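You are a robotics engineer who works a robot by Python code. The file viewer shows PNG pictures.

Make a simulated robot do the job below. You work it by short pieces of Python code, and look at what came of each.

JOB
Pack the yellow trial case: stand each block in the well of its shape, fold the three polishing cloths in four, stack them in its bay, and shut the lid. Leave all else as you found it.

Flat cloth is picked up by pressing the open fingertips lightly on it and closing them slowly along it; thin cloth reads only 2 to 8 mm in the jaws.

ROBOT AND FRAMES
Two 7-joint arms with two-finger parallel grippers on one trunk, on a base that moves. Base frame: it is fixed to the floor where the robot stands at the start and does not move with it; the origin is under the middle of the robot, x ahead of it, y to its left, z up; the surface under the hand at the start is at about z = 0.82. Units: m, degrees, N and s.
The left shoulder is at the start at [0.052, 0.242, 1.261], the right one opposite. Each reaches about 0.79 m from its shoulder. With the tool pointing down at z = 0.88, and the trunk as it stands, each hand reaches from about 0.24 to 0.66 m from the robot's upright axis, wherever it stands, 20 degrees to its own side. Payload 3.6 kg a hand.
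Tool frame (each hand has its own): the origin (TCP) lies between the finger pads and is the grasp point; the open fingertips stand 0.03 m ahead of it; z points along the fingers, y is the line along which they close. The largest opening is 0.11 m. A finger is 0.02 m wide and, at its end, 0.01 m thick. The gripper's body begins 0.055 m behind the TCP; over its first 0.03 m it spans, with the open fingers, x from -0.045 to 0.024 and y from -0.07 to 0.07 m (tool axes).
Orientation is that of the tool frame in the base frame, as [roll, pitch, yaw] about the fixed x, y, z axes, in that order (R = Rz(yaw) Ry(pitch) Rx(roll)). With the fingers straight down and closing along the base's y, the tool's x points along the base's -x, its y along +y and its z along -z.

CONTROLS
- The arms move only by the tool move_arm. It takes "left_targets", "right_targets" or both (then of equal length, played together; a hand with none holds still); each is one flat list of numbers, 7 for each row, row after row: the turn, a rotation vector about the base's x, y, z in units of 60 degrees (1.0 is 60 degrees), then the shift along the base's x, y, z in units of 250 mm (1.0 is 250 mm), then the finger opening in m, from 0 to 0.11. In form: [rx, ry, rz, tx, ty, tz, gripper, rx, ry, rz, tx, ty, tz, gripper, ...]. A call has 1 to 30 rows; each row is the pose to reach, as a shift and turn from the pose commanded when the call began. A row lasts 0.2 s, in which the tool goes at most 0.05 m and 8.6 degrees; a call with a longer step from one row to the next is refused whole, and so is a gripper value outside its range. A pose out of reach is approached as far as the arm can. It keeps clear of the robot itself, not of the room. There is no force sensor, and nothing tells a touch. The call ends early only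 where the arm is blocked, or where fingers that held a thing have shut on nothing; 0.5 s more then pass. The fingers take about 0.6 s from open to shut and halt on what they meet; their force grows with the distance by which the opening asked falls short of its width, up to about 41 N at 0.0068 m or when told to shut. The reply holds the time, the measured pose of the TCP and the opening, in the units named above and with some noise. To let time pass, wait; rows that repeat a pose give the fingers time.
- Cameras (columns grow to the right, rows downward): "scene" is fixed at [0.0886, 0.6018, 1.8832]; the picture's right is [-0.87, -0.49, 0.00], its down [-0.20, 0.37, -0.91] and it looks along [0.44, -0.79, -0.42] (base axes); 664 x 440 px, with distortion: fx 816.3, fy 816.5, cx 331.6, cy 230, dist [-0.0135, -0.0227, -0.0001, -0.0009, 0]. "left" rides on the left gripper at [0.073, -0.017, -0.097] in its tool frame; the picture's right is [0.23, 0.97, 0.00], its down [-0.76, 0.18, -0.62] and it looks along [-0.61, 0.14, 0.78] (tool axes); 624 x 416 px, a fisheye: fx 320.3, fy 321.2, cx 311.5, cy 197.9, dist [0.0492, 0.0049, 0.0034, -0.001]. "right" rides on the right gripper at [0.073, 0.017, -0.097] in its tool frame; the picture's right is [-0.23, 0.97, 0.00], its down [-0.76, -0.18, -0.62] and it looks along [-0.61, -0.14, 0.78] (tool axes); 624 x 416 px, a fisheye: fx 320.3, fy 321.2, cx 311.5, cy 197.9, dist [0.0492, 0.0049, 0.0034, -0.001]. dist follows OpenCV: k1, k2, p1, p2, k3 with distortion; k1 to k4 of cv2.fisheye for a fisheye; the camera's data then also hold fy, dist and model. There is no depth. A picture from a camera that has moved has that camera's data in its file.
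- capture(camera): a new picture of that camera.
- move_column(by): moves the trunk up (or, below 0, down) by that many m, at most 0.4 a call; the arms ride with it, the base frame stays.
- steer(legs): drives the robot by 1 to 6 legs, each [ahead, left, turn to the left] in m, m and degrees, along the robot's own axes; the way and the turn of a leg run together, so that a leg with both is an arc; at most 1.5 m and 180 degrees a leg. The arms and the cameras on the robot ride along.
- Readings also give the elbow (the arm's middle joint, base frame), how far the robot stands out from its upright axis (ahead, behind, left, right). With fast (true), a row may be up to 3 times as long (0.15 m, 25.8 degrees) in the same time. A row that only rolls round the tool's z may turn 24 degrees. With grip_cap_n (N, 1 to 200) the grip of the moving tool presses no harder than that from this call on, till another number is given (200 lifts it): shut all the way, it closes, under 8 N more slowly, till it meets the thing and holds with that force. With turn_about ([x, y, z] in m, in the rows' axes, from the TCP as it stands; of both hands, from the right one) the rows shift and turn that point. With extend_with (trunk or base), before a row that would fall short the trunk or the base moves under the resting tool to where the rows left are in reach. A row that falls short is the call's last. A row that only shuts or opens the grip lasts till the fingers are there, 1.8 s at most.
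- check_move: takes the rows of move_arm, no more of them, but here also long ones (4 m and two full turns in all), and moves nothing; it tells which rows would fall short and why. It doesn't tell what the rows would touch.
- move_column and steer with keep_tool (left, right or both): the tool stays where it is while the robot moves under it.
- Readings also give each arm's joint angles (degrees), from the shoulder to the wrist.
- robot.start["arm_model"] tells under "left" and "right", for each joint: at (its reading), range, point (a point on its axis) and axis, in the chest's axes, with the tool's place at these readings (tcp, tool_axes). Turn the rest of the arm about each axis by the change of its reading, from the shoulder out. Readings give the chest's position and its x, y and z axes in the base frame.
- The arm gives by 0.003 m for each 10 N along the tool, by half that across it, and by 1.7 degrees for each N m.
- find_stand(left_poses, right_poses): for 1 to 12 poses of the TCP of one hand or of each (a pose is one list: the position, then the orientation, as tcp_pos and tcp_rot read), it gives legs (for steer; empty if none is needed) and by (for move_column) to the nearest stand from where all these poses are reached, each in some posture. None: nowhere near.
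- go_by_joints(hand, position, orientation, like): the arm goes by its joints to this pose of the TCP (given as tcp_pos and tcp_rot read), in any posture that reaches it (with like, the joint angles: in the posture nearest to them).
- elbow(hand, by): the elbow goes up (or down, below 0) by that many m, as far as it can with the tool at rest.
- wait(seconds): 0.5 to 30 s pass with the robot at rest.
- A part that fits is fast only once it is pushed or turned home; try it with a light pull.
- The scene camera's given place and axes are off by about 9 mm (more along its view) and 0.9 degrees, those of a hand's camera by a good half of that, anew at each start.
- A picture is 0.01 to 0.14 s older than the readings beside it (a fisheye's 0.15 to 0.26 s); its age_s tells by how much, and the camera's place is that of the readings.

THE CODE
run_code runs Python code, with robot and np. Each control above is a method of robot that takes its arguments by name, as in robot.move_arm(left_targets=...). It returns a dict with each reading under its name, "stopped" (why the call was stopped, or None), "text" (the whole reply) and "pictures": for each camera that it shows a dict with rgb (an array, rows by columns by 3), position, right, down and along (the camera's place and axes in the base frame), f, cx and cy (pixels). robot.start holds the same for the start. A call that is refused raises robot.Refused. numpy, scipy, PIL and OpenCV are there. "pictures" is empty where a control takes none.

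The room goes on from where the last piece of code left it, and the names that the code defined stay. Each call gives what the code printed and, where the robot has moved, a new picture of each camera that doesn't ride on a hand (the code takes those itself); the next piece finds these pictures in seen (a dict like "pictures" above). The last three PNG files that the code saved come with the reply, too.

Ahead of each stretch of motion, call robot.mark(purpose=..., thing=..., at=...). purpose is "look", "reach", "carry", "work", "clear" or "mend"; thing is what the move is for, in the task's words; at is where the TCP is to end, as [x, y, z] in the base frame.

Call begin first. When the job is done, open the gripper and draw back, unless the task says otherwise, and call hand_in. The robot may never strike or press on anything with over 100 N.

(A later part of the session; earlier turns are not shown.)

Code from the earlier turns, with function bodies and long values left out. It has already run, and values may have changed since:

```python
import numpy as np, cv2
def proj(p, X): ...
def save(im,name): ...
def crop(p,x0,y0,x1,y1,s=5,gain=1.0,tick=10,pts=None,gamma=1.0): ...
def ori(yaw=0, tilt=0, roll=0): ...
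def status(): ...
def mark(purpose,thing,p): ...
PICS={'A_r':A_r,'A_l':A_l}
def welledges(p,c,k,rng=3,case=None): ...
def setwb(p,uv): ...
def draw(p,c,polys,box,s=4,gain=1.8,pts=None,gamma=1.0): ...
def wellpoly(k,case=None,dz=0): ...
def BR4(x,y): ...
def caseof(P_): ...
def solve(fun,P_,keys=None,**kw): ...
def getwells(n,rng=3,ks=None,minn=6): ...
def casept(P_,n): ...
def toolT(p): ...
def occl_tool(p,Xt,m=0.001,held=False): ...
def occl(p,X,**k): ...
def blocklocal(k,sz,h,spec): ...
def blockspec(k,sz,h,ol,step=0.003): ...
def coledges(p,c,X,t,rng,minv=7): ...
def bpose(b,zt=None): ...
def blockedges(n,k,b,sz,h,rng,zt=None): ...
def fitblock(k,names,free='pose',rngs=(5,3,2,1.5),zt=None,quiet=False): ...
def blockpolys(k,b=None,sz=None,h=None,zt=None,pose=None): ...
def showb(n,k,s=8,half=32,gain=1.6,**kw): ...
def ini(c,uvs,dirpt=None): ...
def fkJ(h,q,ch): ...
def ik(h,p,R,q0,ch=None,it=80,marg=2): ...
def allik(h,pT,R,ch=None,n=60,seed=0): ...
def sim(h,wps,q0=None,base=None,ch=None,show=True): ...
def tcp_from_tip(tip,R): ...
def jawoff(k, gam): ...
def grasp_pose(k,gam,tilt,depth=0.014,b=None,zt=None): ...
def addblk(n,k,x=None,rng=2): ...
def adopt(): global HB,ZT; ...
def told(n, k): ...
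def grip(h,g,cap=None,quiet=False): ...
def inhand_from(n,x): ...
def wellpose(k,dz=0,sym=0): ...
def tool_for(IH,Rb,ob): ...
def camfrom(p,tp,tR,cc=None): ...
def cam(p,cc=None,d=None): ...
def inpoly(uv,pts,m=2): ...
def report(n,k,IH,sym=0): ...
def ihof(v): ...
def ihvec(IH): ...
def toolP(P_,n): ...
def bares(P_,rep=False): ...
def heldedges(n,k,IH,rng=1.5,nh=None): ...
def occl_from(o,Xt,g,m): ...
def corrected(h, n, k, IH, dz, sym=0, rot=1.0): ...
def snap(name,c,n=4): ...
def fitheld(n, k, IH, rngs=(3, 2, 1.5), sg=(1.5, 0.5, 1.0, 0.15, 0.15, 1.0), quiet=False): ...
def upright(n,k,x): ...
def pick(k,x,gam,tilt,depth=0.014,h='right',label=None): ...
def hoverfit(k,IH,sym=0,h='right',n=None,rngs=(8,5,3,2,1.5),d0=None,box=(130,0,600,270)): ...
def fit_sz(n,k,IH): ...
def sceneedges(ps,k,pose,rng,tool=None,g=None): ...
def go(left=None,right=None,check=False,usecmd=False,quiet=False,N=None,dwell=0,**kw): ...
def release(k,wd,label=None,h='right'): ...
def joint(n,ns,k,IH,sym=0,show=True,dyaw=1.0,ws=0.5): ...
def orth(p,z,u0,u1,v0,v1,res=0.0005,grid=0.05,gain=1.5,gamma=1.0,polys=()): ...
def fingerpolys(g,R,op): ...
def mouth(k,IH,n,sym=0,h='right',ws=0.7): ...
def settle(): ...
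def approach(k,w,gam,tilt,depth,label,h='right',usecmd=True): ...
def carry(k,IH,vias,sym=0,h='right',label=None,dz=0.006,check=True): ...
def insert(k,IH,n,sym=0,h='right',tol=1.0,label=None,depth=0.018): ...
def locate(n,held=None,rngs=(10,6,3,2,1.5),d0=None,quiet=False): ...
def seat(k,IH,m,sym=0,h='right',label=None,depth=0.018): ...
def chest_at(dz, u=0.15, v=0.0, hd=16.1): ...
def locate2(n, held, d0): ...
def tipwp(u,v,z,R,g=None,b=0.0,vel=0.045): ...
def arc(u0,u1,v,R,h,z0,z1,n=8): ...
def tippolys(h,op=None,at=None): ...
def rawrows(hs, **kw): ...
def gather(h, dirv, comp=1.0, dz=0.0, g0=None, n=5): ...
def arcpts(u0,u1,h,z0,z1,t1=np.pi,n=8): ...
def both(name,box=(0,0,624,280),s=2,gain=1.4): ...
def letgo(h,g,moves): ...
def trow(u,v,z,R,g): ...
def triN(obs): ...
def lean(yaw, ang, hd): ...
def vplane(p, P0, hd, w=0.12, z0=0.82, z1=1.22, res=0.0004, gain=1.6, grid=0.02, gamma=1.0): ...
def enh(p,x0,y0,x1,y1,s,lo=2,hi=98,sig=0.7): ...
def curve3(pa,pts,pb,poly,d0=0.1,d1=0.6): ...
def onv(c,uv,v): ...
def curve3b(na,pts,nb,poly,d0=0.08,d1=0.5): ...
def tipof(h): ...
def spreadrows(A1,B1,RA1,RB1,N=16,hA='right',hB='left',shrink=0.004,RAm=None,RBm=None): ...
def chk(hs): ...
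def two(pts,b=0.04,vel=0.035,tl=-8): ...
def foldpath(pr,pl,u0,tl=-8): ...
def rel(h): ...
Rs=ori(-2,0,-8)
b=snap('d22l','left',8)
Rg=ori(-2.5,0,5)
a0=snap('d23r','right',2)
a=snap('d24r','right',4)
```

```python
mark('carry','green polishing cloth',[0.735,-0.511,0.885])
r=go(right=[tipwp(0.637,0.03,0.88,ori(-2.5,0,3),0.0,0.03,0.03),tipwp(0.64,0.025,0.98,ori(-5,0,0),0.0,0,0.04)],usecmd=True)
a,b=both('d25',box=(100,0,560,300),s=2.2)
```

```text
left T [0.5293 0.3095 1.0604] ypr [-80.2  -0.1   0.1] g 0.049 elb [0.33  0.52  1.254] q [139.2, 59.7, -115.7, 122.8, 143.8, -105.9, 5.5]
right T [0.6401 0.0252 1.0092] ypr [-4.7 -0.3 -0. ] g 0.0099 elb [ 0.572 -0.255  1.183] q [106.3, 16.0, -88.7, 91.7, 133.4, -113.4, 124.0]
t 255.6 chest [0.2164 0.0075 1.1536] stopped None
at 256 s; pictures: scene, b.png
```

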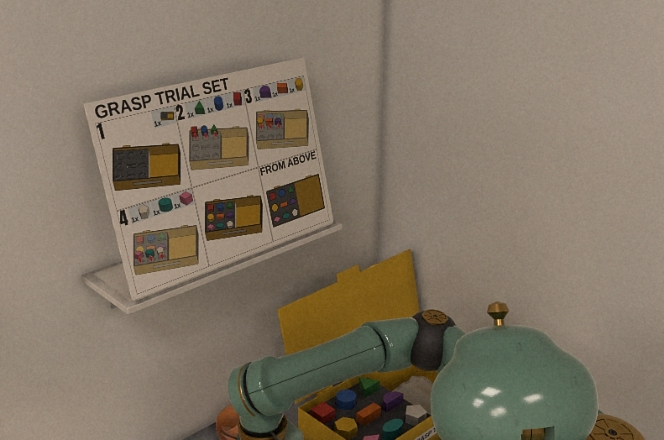

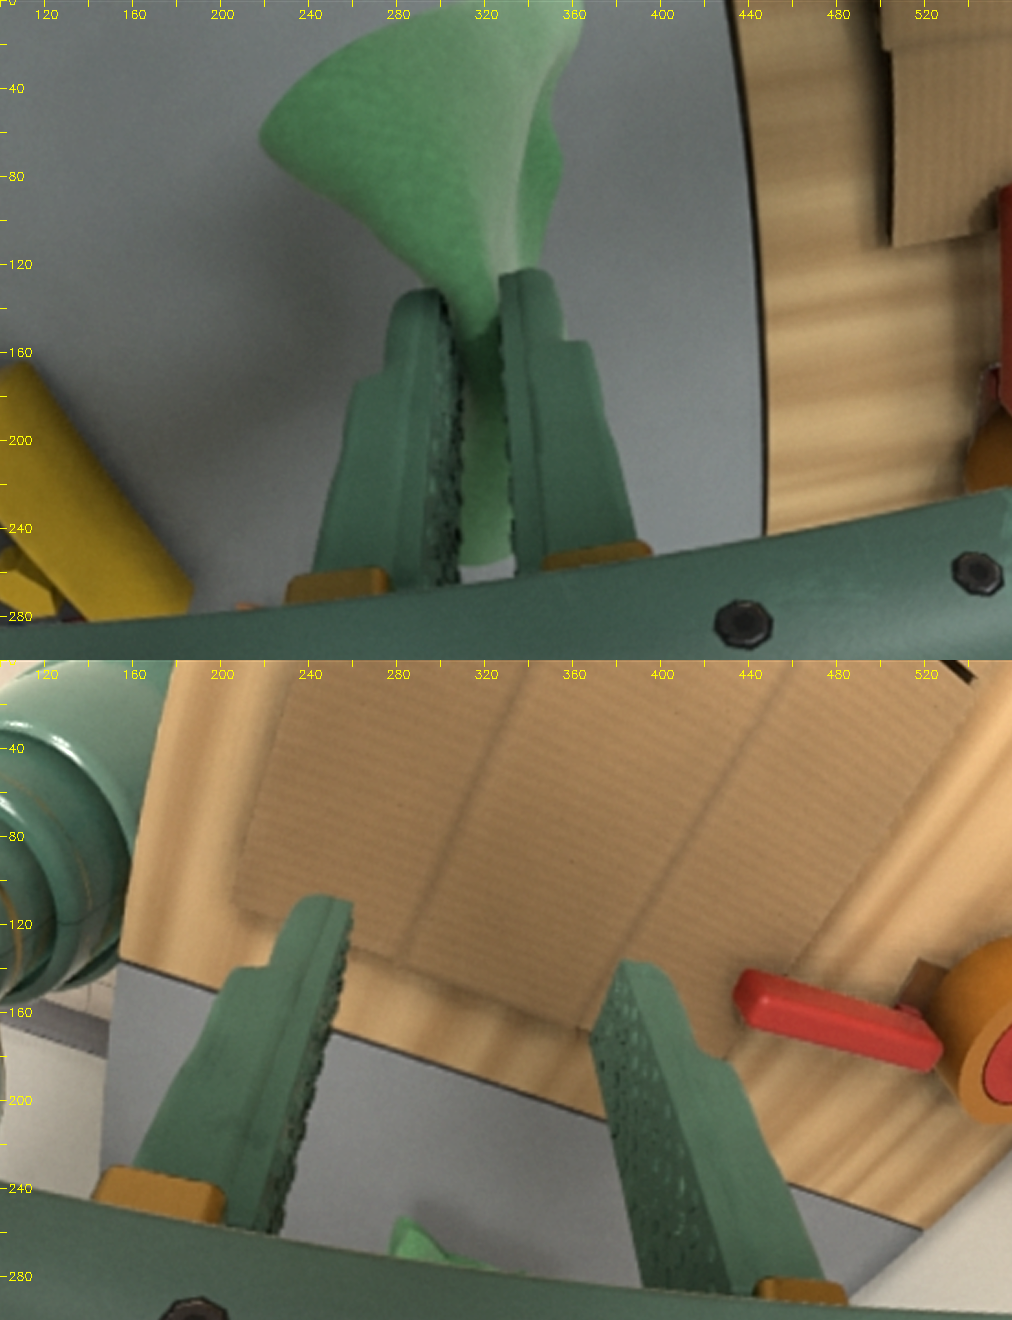

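```python
W=dict(right=[tipwp(0.645,-0.06,1.035,ori(-14),0.0,0.04),tipwp(0.66,-0.27,1.035,ori(-45),0.0,0.08),tipwp(0.775,-0.511,1.03,ori(-90,0,12),0.0,0.03),tipwp(0.802,-0.511,0.985,ori(-90,0,14),0.0,0,0.03)])
sim('right',W['right'])
if go(**W,check=True):
    r=go(**W,usecmd=True); settle()
    a=snap('d26r','right',4); s=snap('d26s','scene',4)
    save(np.hstack([crop(a,100,0,560,300,2,1.6,20),crop(s,360,310,480,430,5,1.6,10)]),'b.png')
```

```text
sim err 0.0 q [107.  61. -91.  52. 120. -98. 117.] elbow [ 0.464 -0.469  1.17 ] min v -0.493
16 rows: every row is in reach
left T [0.5293 0.3094 1.0604] ypr [-80.2  -0.1   0.1] g 0.049 elb [0.33  0.52  1.253] q [139.3, 59.7, -115.7, 122.8, 143.8, -106.0, 5.5]
right T [ 0.7954 -0.5104  1.0142] ypr [-90.   -0.   13.8] g 0.0095 elb [ 0.464 -0.469  1.168] q [106.0, 60.8, -89.1, 52.3, 119.7, -99.3, 118.0]
t 261.0 chest [0.2168 0.0073 1.1533] stopped None
at 262 s; pictures: scene, b.png
```

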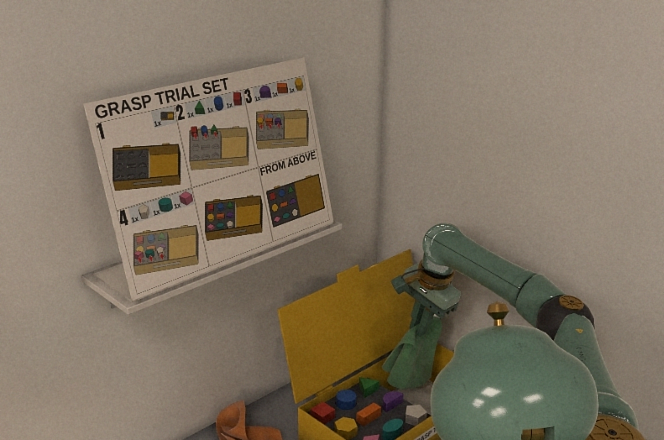

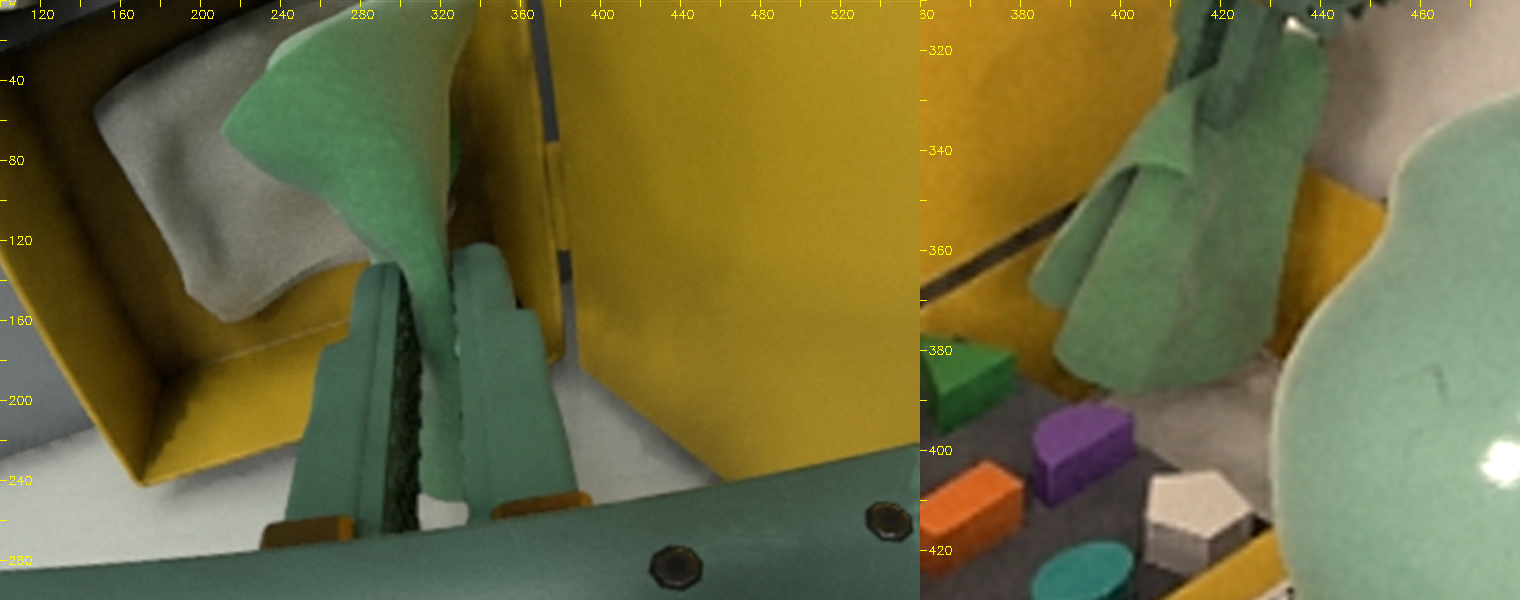

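```python
vv=-0.511
W=dict(right=[tipwp(0.828,vv,0.947,ori(-90,0,19),0.0,0.012,0.025),tipwp(0.802,vv,0.920,ori(-90,0,20),0.0,0.015,0.022),tipwp(0.764,vv,0.885,ori(-90,0,18),0.0,0.015,0.022),tipwp(0.736,vv,0.858,ori(-90,0,13),0.0,0,0.02)])
sim('right',W['right'])
if go(**W,check=True):
    r=go(**W,usecmd=True); settle()
    a=snap('d27r','right',4); s=snap('d27s','scene',4)
    save(np.hstack([crop(a,100,0,600,300,2,1.6,20),crop(s,360,310,480,430,5,1.6,10)]),'b.png')
    save(orth(a,0.84,0.66,0.88,-0.61,-0.41,0.0003,0.02),'o.png')
```

```text
sim err 0.0 q [ 91.  74. -93.  74. 111. -77. 118.] elbow [ 0.403 -0.51   1.131] min v -0.51
9 rows: every row is in reach
left T [0.5292 0.3092 1.0604] ypr [-80.2  -0.1   0.1] g 0.049 elb [0.33  0.52  1.253] q [139.3, 59.7, -115.7, 122.8, 143.9, -106.0, 5.5]
right T [ 0.7295 -0.5106  0.8873] ypr [-89.7   0.   13.1] g 0.0095 elb [ 0.402 -0.51   1.129] q [89.5, 74.4, -90.4, 74.1, 110.7, -77.7, 117.8]
t 263.6 chest [0.2167 0.0072 1.1533] stopped None
at 264 s; pictures: scene, b.png, o.png
```

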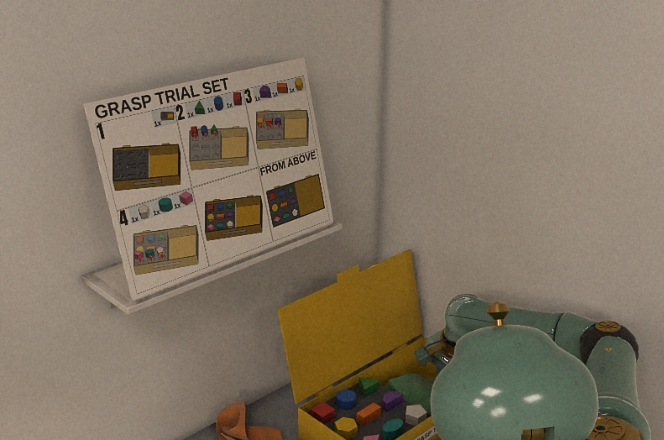

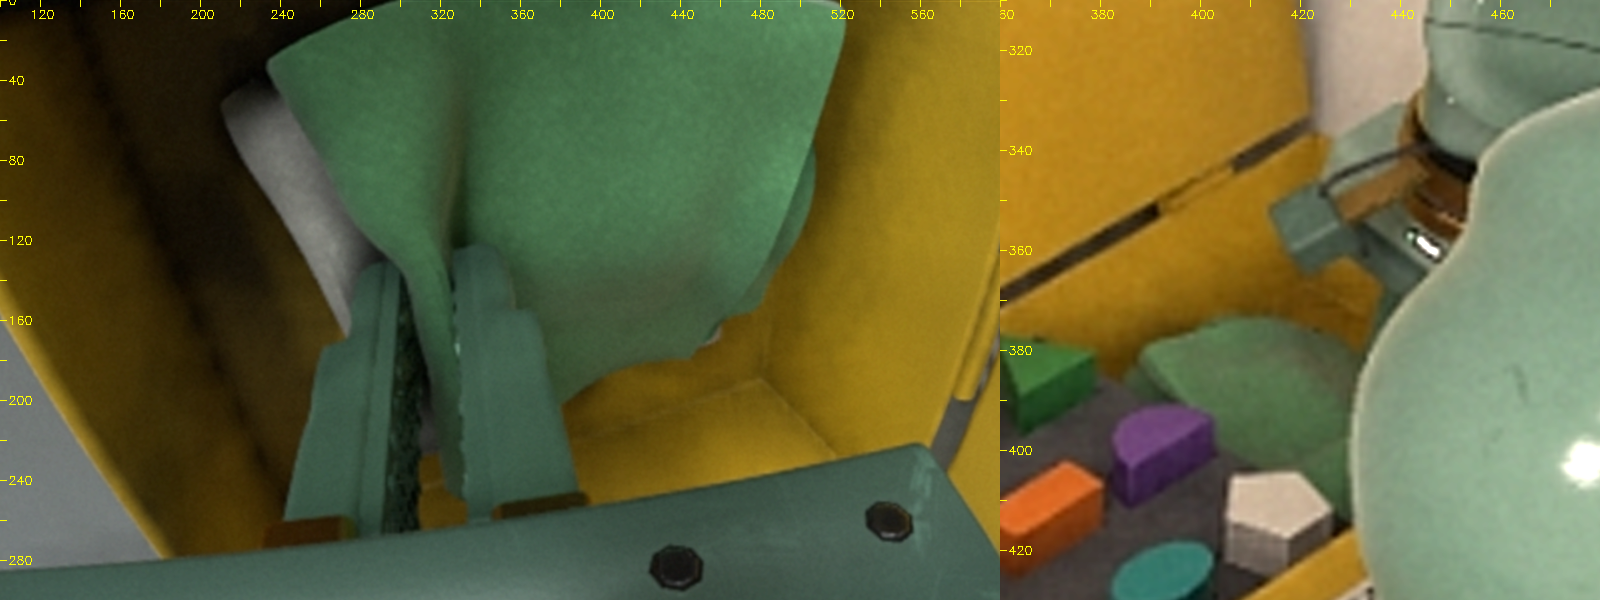

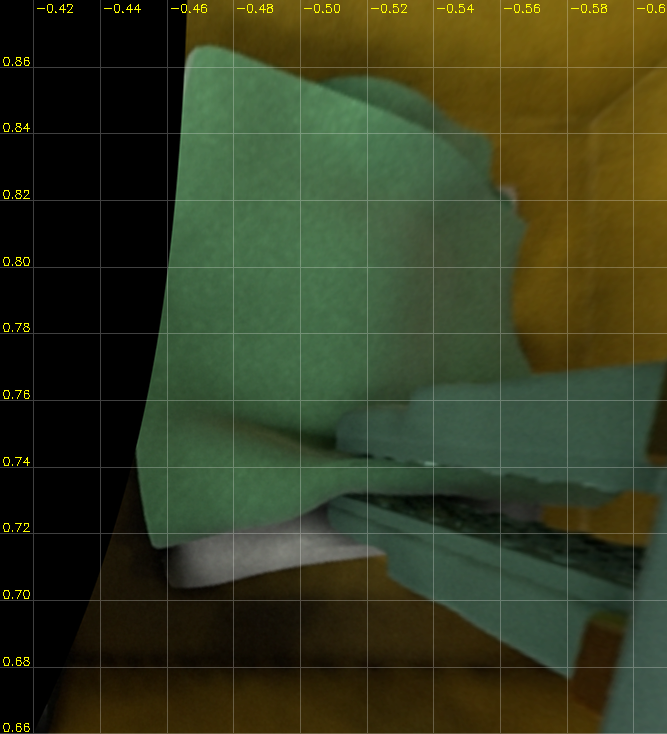

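```python
s=snap('d27s','scene',10)
print(triN([('d27r',(521,13)),('d27s',(388,381))]))
print(curve3b('d27r',[(515,45),(505,80),(493,115),(480,140),(462,160)],'d27s',[(388,381),(395,377),(403,374),(412,373.5),(420,375.5),(428,380),(432,384)],0.08,0.25))
save(crop(s,375,355,445,425,12,2.0,10),'b.png')
```

```text
(array([ 0.843 , -0.4683,  0.8595]), [(-3.5, -0.5), (-0.3, -0.7)])
[[ 0.8359 -0.482   0.8656  0.4648]
 [ 0.8277 -0.4969  0.8688  0.0047]
 [ 0.8371 -0.5246  0.8514  0.013 ]
 [ 0.8401 -0.5484  0.8379  0.0164]
 [ 0.8396 -0.5734  0.8206  0.0502]]
at 264 s; pictures: b.png
```

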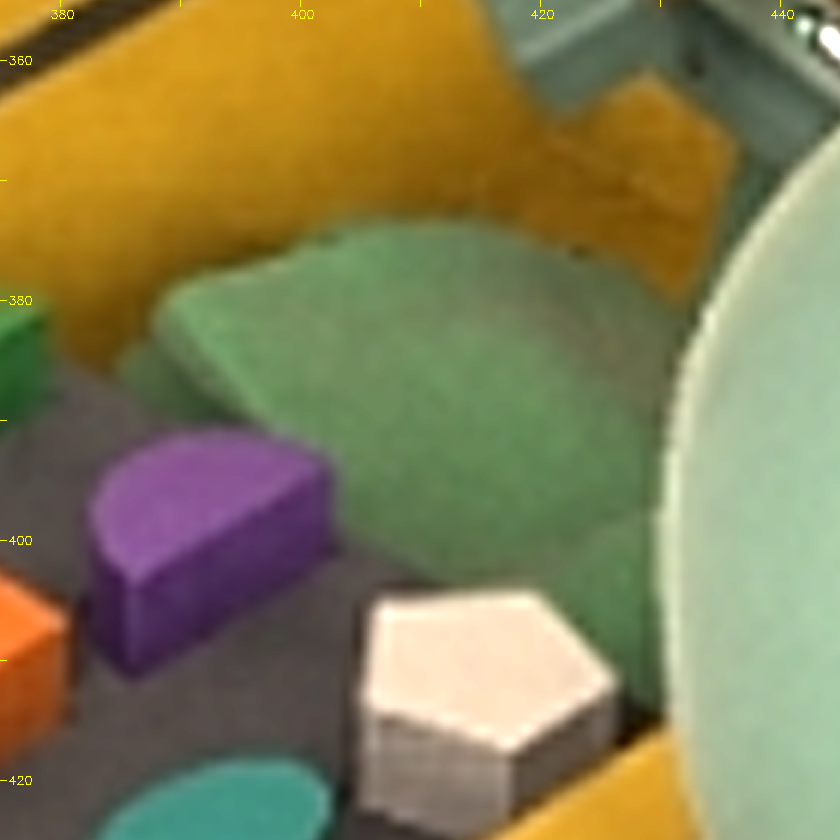

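```python
R13=ori(-90,0,13)
rows=[trow(0.732,vv,0.852,R13,0.0),trow(0.730,vv,0.849,R13,0.0)]
r=rawrows({'right':rows})
mark('clear','green polishing cloth',[0.73,-0.48,0.99])
rows=[trow(0.730,vv,0.850,R13,0.024),trow(0.728,vv,0.853,R13,0.026),trow(0.722,vv,0.863,ori(-90,0,11),0.026),trow(0.717,vv,0.885,ori(-90,0,8),0.026),trow(0.717,vv+0.005,0.915,ori(-89,0,4),0.03),trow(0.724,vv+0.025,0.94,ori(-87,0,1),0.04),trow(0.73,vv+0.04,0.95,ori(-85,0,0),0.04)]
r=rawrows({'right':rows}); settle(); status()
a=snap('d28r','right',4); s=snap('d28s','scene',6)
save(np.hstack([crop(a,160,0,560,260,2.5,1.6,20),crop(s,360,320,470,450,5,1.8,10)]),'b.png')
save(orth(a,0.85,0.66,0.88,-0.61,-0.41,0.0003,0.02),'o.png')
```

```text
left T [0.5292 0.3093 1.0604] ypr [-80.2  -0.1   0.1] g 0.049 elb [0.33  0.52  1.254] q [139.2, 59.7, -115.7, 122.8, 143.8, -105.9, 5.5]
right T [ 0.7301 -0.471   0.9802] ypr [-84.9  -0.2   0.1] g 0.0395 elb [ 0.441 -0.487  1.161] q [104.9, 66.4, -92.9, 69.3, 128.0, -111.9, 130.4]
t 267.3 chest [0.2165 0.0072 1.1537] stopped None
at 267 s; pictures: scene, b.png, o.png
```

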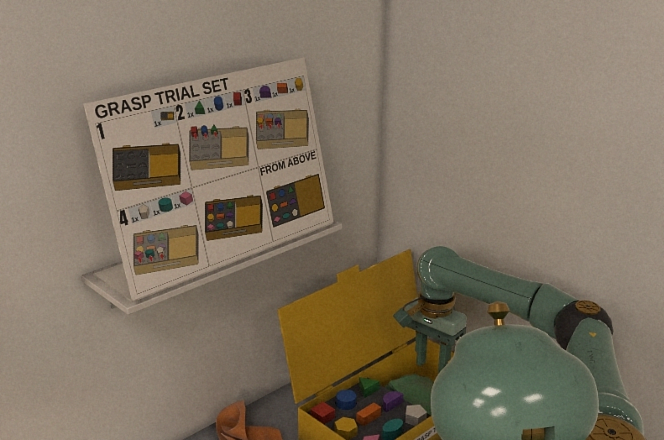

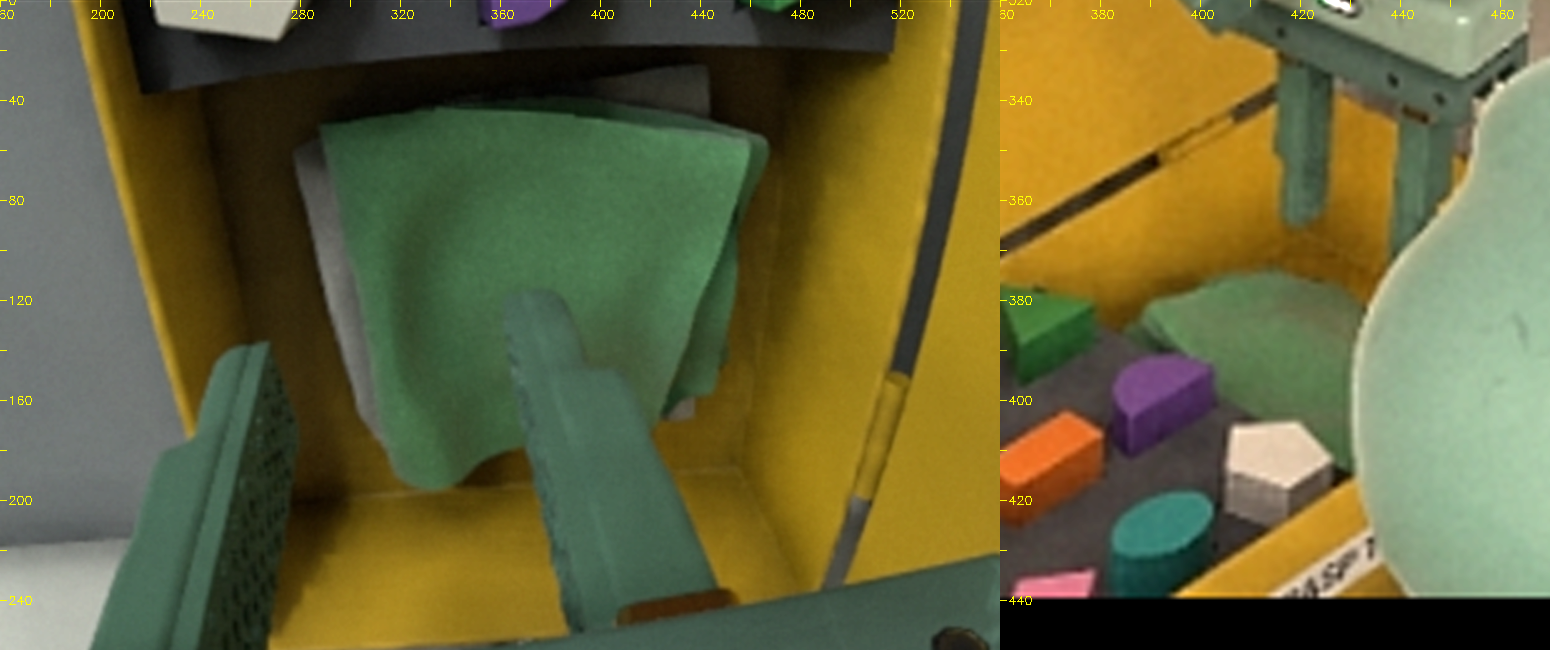

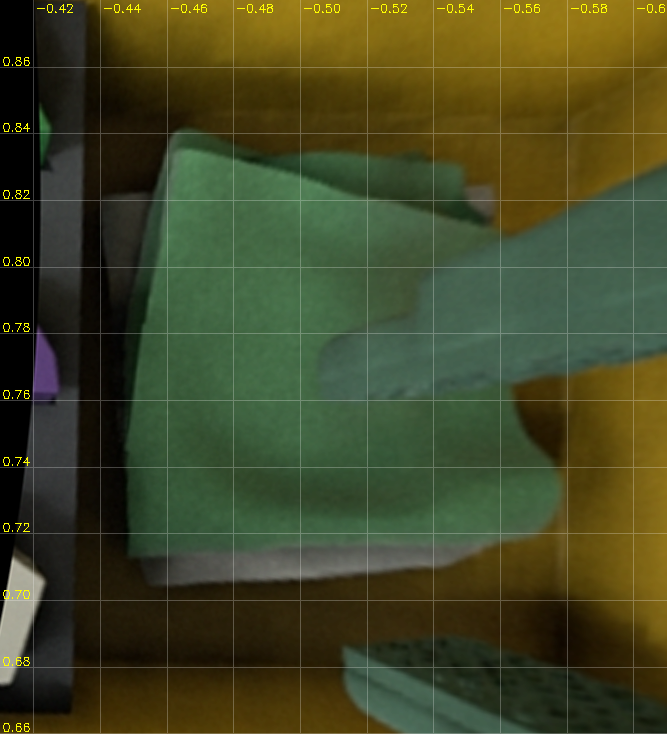

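```python
print(triN([('d28r',(459,57)),('d28s',(388,382))]), triN([('d28r',(467,57)),('d28s',(385,386))]))
print(curve3b('d28r',[(455,75),(448,95),(440,115),(433,140),(426,165)],'d28s',[(388,382),(395,379),(403,375.5),(412,374),(420,375.5),(428,379),(432,384)],0.12,0.32))
res=[]
for n,p in PICS.items():
    im=p['rgb'].astype(float)
    if im.shape[1]!=624: continue
    c=cam(p)
    P=np.array([[0.88,-0.11,0.835],[0.93,-0.13,0.845],[0.98,-0.16,0.86],[0.92,-0.19,0.83],[0.90,-0.14,0.84]])
    uv=np.array(proj(c,P)).reshape(-1,2); ok=0
    for x,y in uv:
        if 0<=x<623 and 0<=y<415:
            r_,g_,b_=im[int(y),int(x)]
            if r_>1.45*g_ and r_>1.9*b_: ok+=1
    if ok>=3: res.append((n,ok,uv[1].round(),np.round(c['position'],3),round(np.linalg.norm(c['position']-P[1]),3)))
res.sort(key=lambda r_:r_[4])
for r_ in res: print(r_)
ims=[]
for n,ok,(x,y),_,dd in res[:12]:
    w=int(min(260,36/dd)); x0=int(x-w/2); y0=int(y-w/2)
    im=crop(PICS[n],x0,y0,x0+w,y0+w,480/w+1e-6,1.6,10)[:480,:480]; im=np.ascontiguousarray(im); cv2.putText(im,n,(200,470),0,0.8,(255,255,255),2); ims.append(im)
while len(ims)%4: ims.append(np.zeros_like(ims[0]))
save(np.vstack([np.hstack(ims[i:i+4]) for i in range(0,len(ims),4)]),'g.png')
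```

```text
(array([ 0.8296, -0.4575,  0.8665]), [(3.1, -1.6), (1.1, 0.4)]) (array([ 0.8441, -0.4638,  0.8459]), [(1.5, -0.7), (0.6, 0.2)])
[[ 0.8222 -0.4688  0.8739  0.0284]
 [ 0.8169 -0.4816  0.877   0.027 ]
 [ 0.8129 -0.4968  0.8752  0.0049]
 [ 0.8144 -0.5248  0.8605  0.0427]
 [ 0.8234 -0.5736  0.8225  0.0218]]
('orange_held', 4, array([ 69., 145.]), array([ 0.812, -0.065,  0.934]), np.float64(0.161))
('orange_pre', 5, array([107.,  94.]), array([ 0.806, -0.069,  0.976]), np.float64(0.19))
('yellow_held', 4, array([130., 228.]), array([ 0.792, -0.214,  0.966]), np.float64(0.202))
('yellow_pre', 3, array([154., 187.]), array([ 0.792, -0.215,  1.006]), np.float64(0.228))
('red_in', 5, array([518., 175.]), array([ 0.742, -0.257,  0.993]), np.float64(0.271))
('red_mouth', 4, array([509., 158.]), array([ 0.742, -0.255,  1.012]), np.float64(0.281))
('red_hov', 5, array([505., 150.]), array([ 0.743, -0.255,  1.019]), np.float64(0.285))
('blue_in', 4, array([548., 166.]), array([ 0.726, -0.333,  0.98 ]), np.float64(0.318))
('blue_in2', 4, array([548., 166.]), array([ 0.726, -0.333,  0.981]), np.float64(0.318))
('blue_mouth', 4, array([540., 151.]), array([ 0.727, -0.331,  0.997]), np.float64(0.324))
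('blue_hov', 4, array([537., 145.]), array([ 0.726, -0.332,  1.004]), np.float64(0.329))
('b0', 3, array([371., 155.]), array([ 0.682, -0.242,  1.052]), np.float64(0.342))
('orange_in', 5, array([549., 183.]), array([ 0.666, -0.319,  0.976]), np.float64(0.35))
('c4r', 4, array([ 32., 207.]), array([ 0.64 , -0.223,  1.021]), np.float64(0.352))
('c3r', 3, array([  1., 234.]), array([ 0.618, -0.222,  0.987]), np.float64(0.355))
('orange_mouth', 5, array([543., 171.]), array([ 0.667, -0.318,  0.993]), np.float64(0.356))
('orange_hov', 5, array([538., 170.]), array([ 0.664, -0.318,  0.997]), np.float64(0.359))
('d1r', 3, array([118., 293.]), array([0.618, 0.001, 1.013]), np.float64(0.378))
('d4r', 4, array([132., 204.]), array([ 0.628, -0.02 ,  1.06 ]), np.float64(0.386))
('d11l', 3, array([487.,  77.]), array([0.598, 0.053, 0.973]), np.float64(0.4))
('teal_pre', 4, array([ 46., 280.]), array([ 0.614, -0.359,  1.006]), np.float64(0.422))
('d9l', 5, array([506.,  82.]), array([0.594, 0.138, 1.01 ]), np.float64(0.46))
('d12r', 5, array([221.,  50.]), array([ 0.675, -0.195,  1.23 ]), np.float64(0.466))
('d7l', 3, array([499.,  65.]), array([0.611, 0.216, 0.974]), np.float64(0.488))
('d8l', 3, array([499.,  65.]), array([0.611, 0.216, 0.974]), np.float64(0.488))
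('top1', 4, array([103., 180.]), array([ 0.619, -0.349,  1.172]), np.float64(0.502))
('d5l', 4, array([497.,  65.]), array([0.618, 0.299, 0.975]), np.float64(0.546))
('d6l', 4, array([497.,  65.]), array([0.618, 0.299, 0.975]), np.float64(0.546))
('d7r', 4, array([402.,  84.]), array([ 0.57 , -0.038,  1.28 ]), np.float64(0.572))
('d8r', 4, array([402.,  84.]), array([ 0.57 , -0.038,  1.28 ]), np.float64(0.572))
('d10r', 4, array([402.,  84.]), array([ 0.57 , -0.039,  1.28 ]), np.float64(0.572))
('d5r', 5, array([240.,  31.]), array([ 0.555, -0.125,  1.29 ]), np.float64(0.582))
('d6r', 5, array([240.,  31.]), array([ 0.555, -0.125,  1.29 ]), np.float64(0.582))
('B_r', 5, array([407., 208.]), array([ 0.552, -0.331,  1.294]), np.float64(0.621))
('A_r', 3, array([388., 260.]), array([ 0.4  , -0.331,  1.295]), np.float64(0.723))
('top1l', 4, array([ 14., 173.]), array([0.416, 0.257, 1.243]), np.float64(0.757))
at 267 s; pictures: g.png
```

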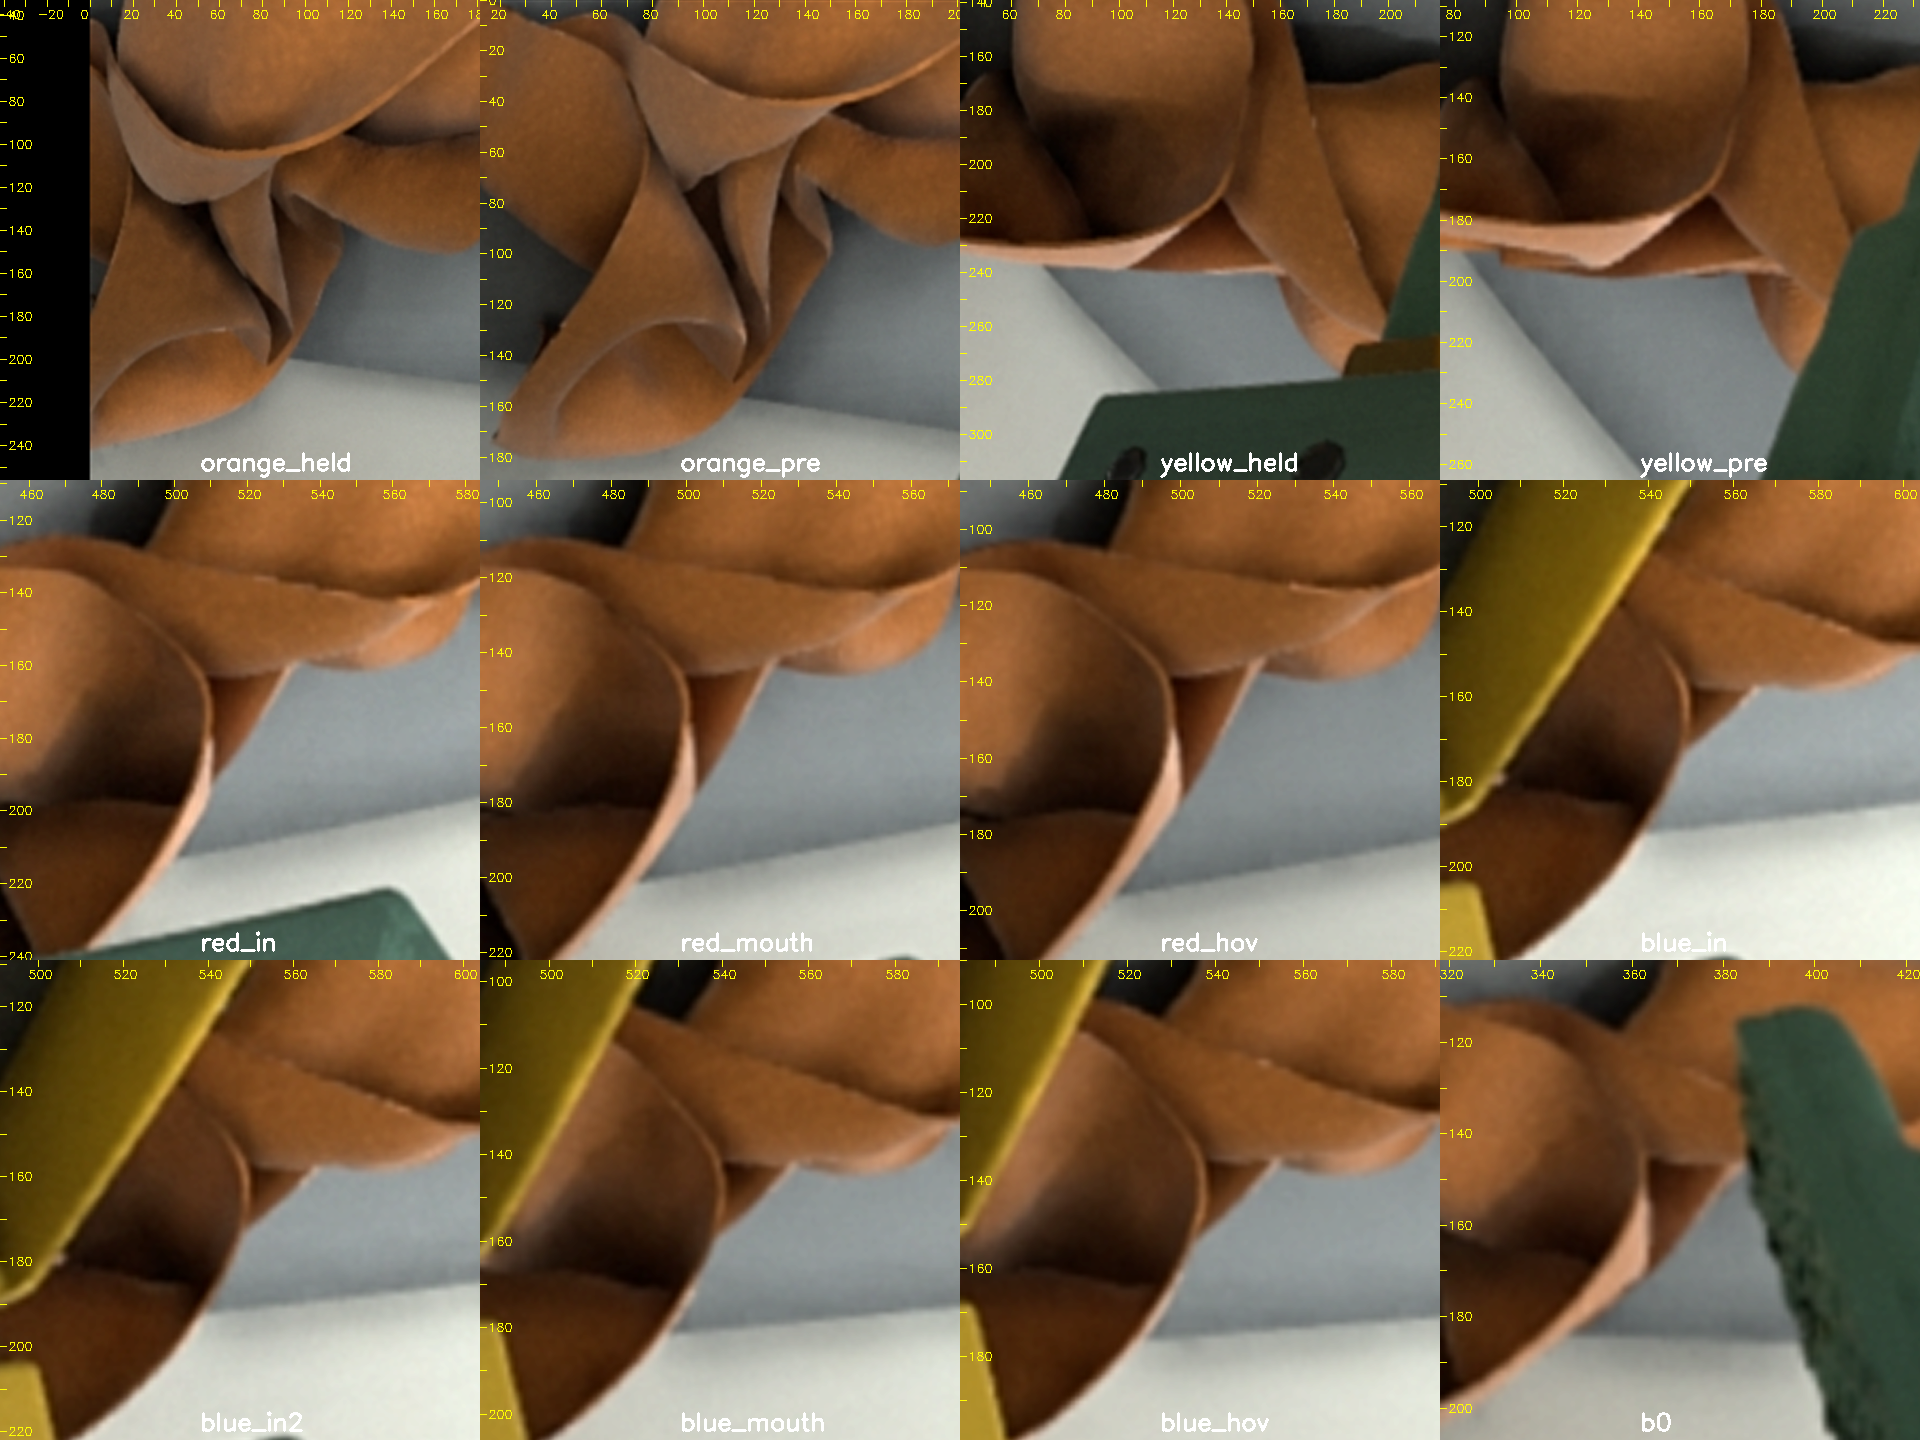

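```python
Rs=ori(-88,0,15)
W=dict(right=[tipwp(0.755,-0.51,0.885,ori(-88,0,12),0.014,0.015,0.035),tipwp(0.765,-0.515,0.850,Rs,0.014,0.008,0.02),tipwp(0.818,-0.515,0.848,ori(-88,0,19),0.014,0.004,0.016),tipwp(0.815,-0.51,0.885,ori(-88,0,19),0.014,0.015,0.025),tipwp(0.75,-0.465,0.95,ori(-82,0,6),0.035)])
sim('right',W['right'])
if go(**W,check=True):
    mark('work','green polishing cloth',[0.808,-0.515,0.876])
    r=go(**W,usecmd=True); settle()
    a=snap('d29r','right',4); s=snap('d29s','scene',6)
    save(np.hstack([crop(a,160,0,560,260,2.5,1.6,20),crop(s,360,320,470,450,5,1.8,10)]),'b.png')
    save(orth(a,0.85,0.66,0.88,-0.61,-0.41,0.0003,0.02),'o.png')
```

```text
sim err 0.0001 q [ 103.   67.  -91.   71.  123. -104.  125.] elbow [ 0.439 -0.489  1.158] min v -0.499
13 rows: every row is in reach
left T [0.5291 0.3092 1.0604] ypr [-80.2  -0.1   0.1] g 0.049 elb [0.33  0.52  1.254] q [139.1, 59.7, -115.7, 122.8, 143.7, -105.8, 5.5]
right T [ 0.7469 -0.4656  0.9802] ypr [-82.1  -0.1   6.1] g 0.0346 elb [ 0.438 -0.489  1.159] q [103.6, 67.0, -91.3, 70.9, 123.1, -103.9, 124.6]
t 270.3 chest [0.2164 0.0072 1.1541] stopped None
at 271 s; pictures: scene, b.png, o.png
```

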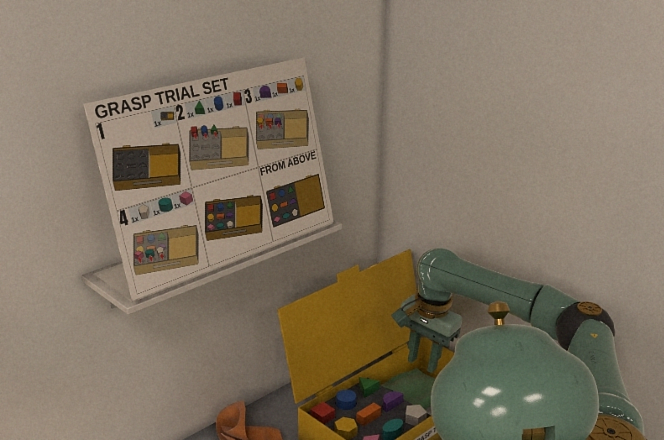

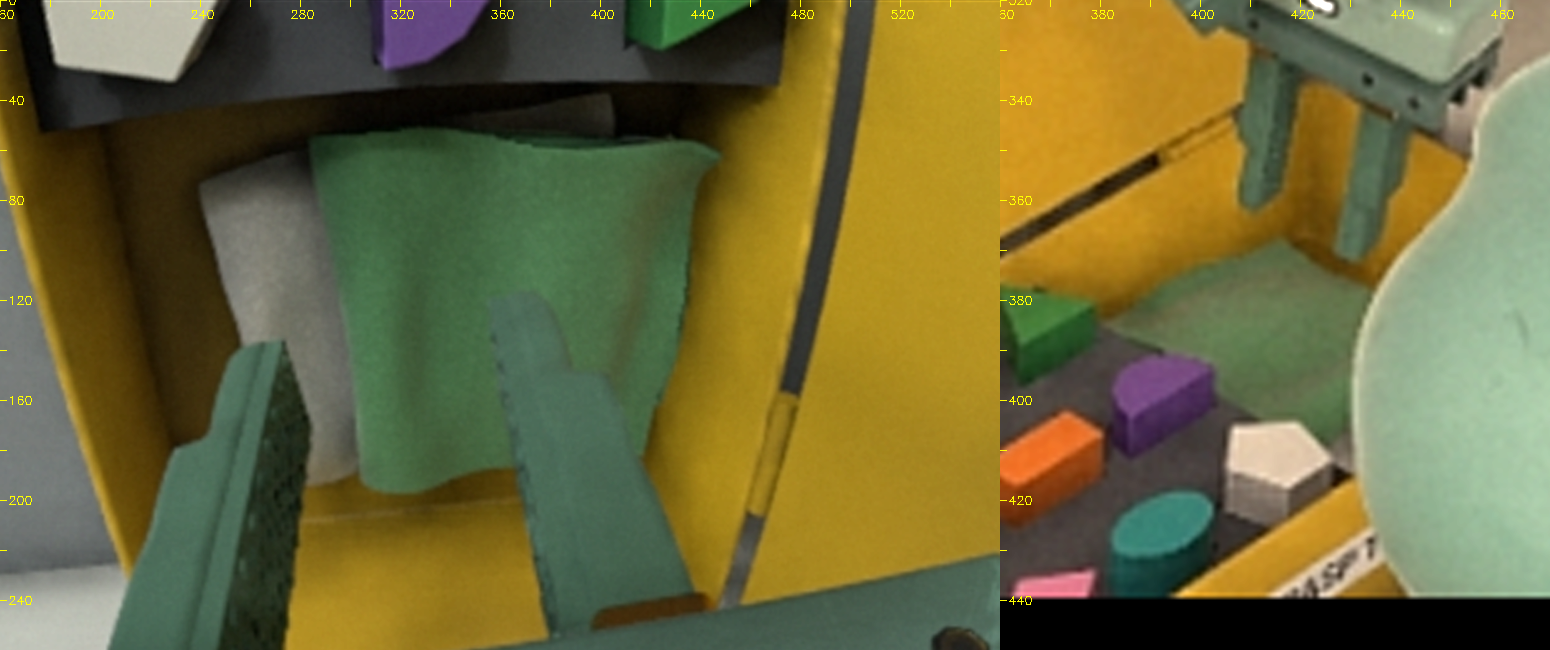

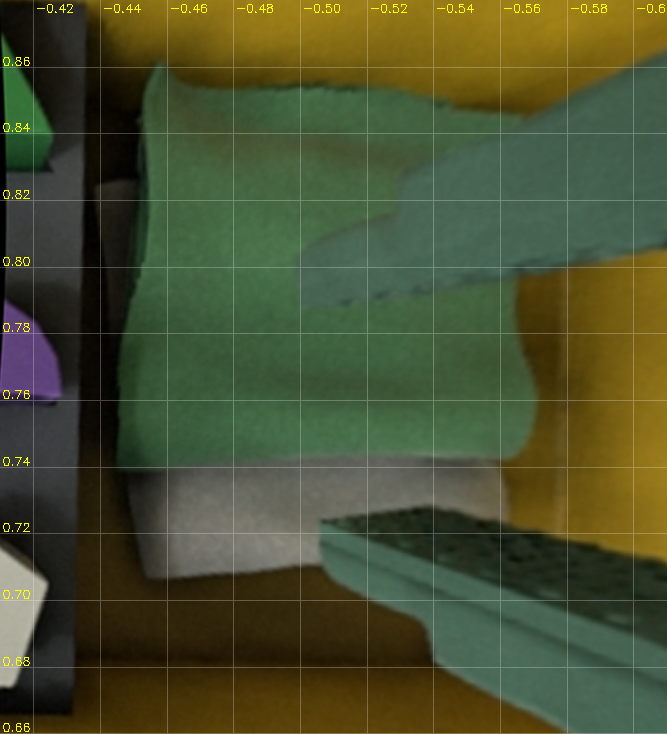

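```python
Rs=ori(-88,0,12)
W=dict(right=[tipwp(0.775,-0.505,0.885,Rs,0.014,0.015,0.035),tipwp(0.782,-0.512,0.848,Rs,0.014,0,0.02),tipwp(0.760,-0.512,0.848,Rs,0.014,0,0.011),tipwp(0.760,-0.511,0.885,Rs,0.014,0.015,0.025),tipwp(0.745,-0.465,0.95,ori(-80,0,6),0.035)])
mark('mend','green polishing cloth',[0.754,-0.512,0.877])
r=go(**W,usecmd=True); settle()
a=snap('d30r','right',4); s=snap('d30s','scene',6)
save(np.hstack([crop(a,160,0,560,260,2.5,1.6,20),crop(s,360,320,470,450,5,1.8,10)]),'b.png')
save(orth(a,0.85,0.66,0.88,-0.61,-0.41,0.0003,0.02),'o.png')
```

```text
left T [0.5292 0.3092 1.0604] ypr [-80.2  -0.1   0.1] g 0.049 elb [0.33  0.52  1.254] q [139.2, 59.7, -115.7, 122.8, 143.8, -105.9, 5.5]
right T [ 0.742  -0.4659  0.9805] ypr [-80.1  -0.    6.1] g 0.0353 elb [ 0.433 -0.493  1.158] q [103.8, 68.1, -91.3, 72.5, 123.3, -104.1, 123.2]
t 273.5 chest [0.2166 0.0071 1.1536] stopped None
at 274 s; pictures: scene, b.png, o.png
```

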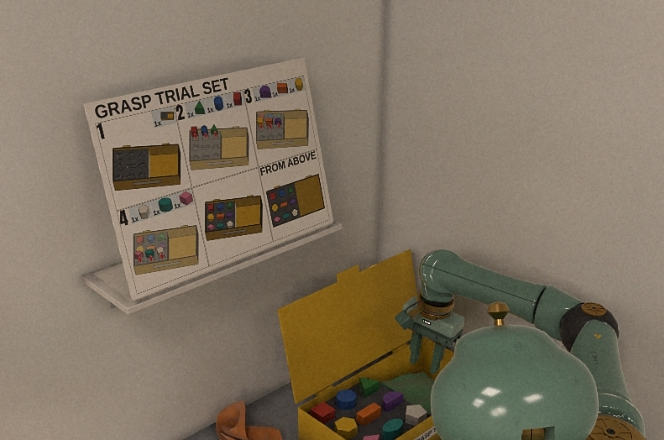

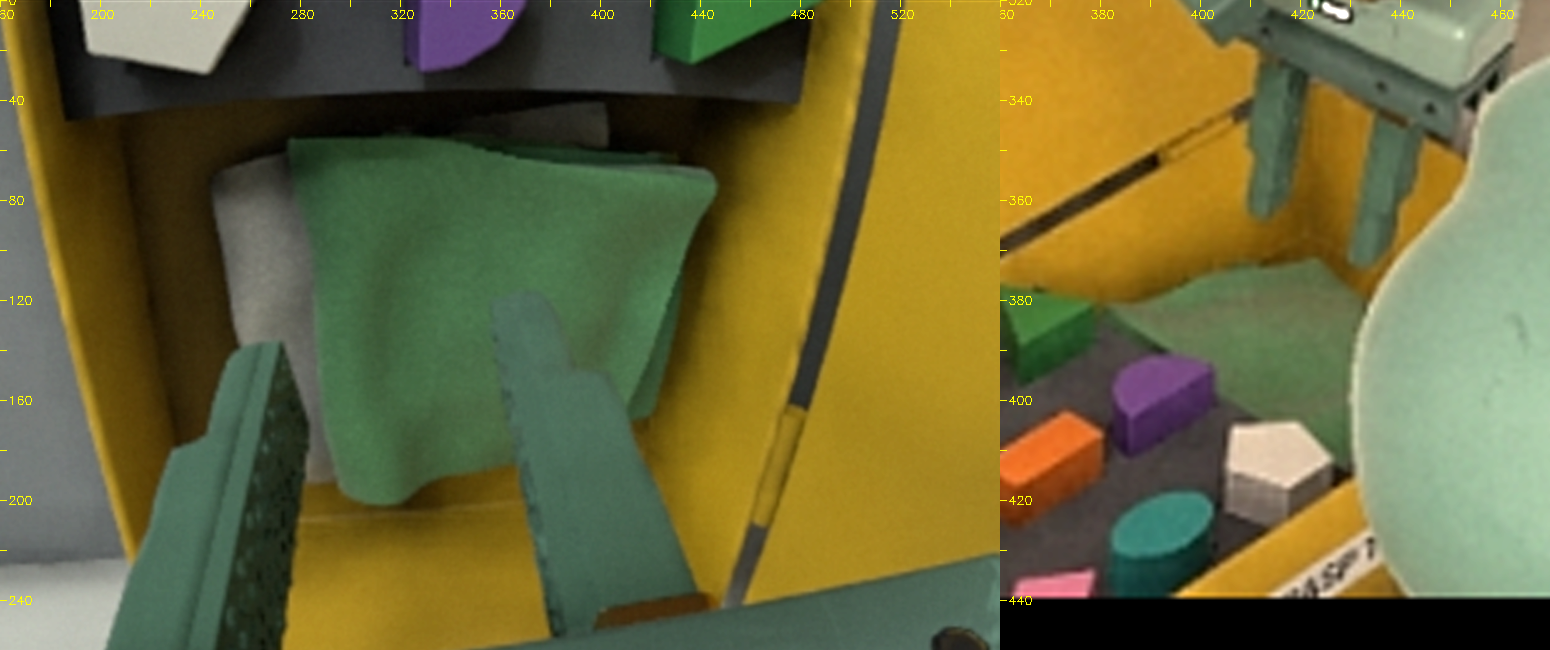

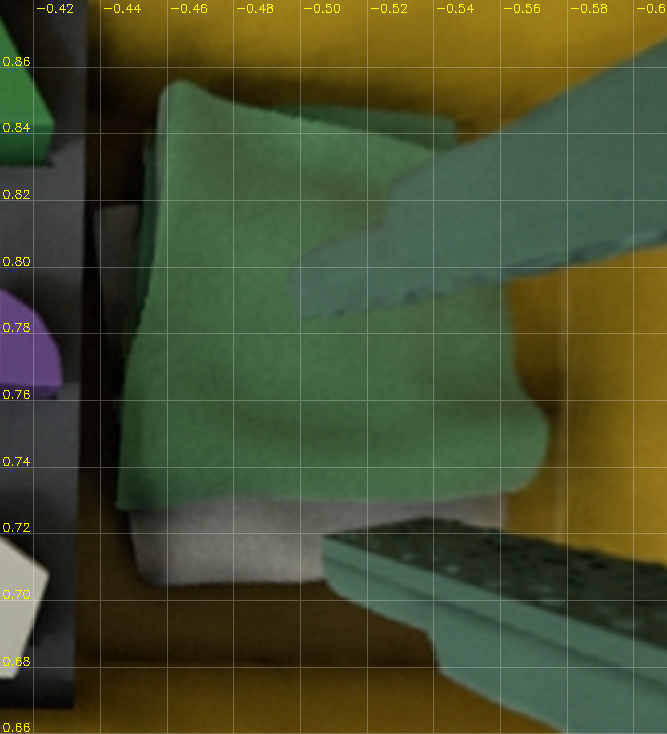

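```python
def vview(p,Pc,half=0.11,size=640,gain=1.6,pts=None):
    # upright pinhole view from the picture's camera toward Pc
    c=cam(p); o=c['position']; d=np.array(Pc)-o; D=np.linalg.norm(d); d/=D
    r_=np.cross(d,[0,0,1.]); r_/=np.linalg.norm(r_); dn=np.cross(d,r_)
    xs=np.linspace(-half,half,size); X,Y=np.meshgrid(xs,xs)
    P=(np.array(Pc)+X[...,None]*r_+Y[...,None]*dn).reshape(-1,3)
    uv=np.array(proj(c,P)).reshape(size,size,2).astype(np.float32)
    im=cv2.remap(p['rgb'],uv[...,0],uv[...,1],cv2.INTER_CUBIC); im=np.clip(im*gain,0,255).astype(np.uint8)
    if pts is not None:
        for k,Q in pts.items():
            q=np.array(Q)-o; q=q*D/(q@d); x=(q@r_+half)/(2*half)*size; y=(q@dn+half)/(2*half)*size
            cv2.drawMarker(im,(int(x),int(y)),(0,255,255),cv2.MARKER_CROSS,8,1); cv2.putText(im,k,(int(x)+5,int(y)-5),0,0.5,(0,255,255),1)
    return im,uv
Pc=[0.92,-0.14,0.845]; VV={}; ims=[]
for n in ['orange_pre','yellow_pre','red_hov','d4r','d9l','d12r','d8r','c4r','d1r']:
    im,uv=vview(PICS[n],Pc,0.115,600); VV[n]=uv; cv2.putText(im,n,(10,25),0,0.8,(255,255,0),2); ims.append(im)
save(np.vstack([np.hstack(ims[i:i+3]) for i in range(0,9,3)]),'g.png')
```

```text
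at 274 s; pictures: g.png
```

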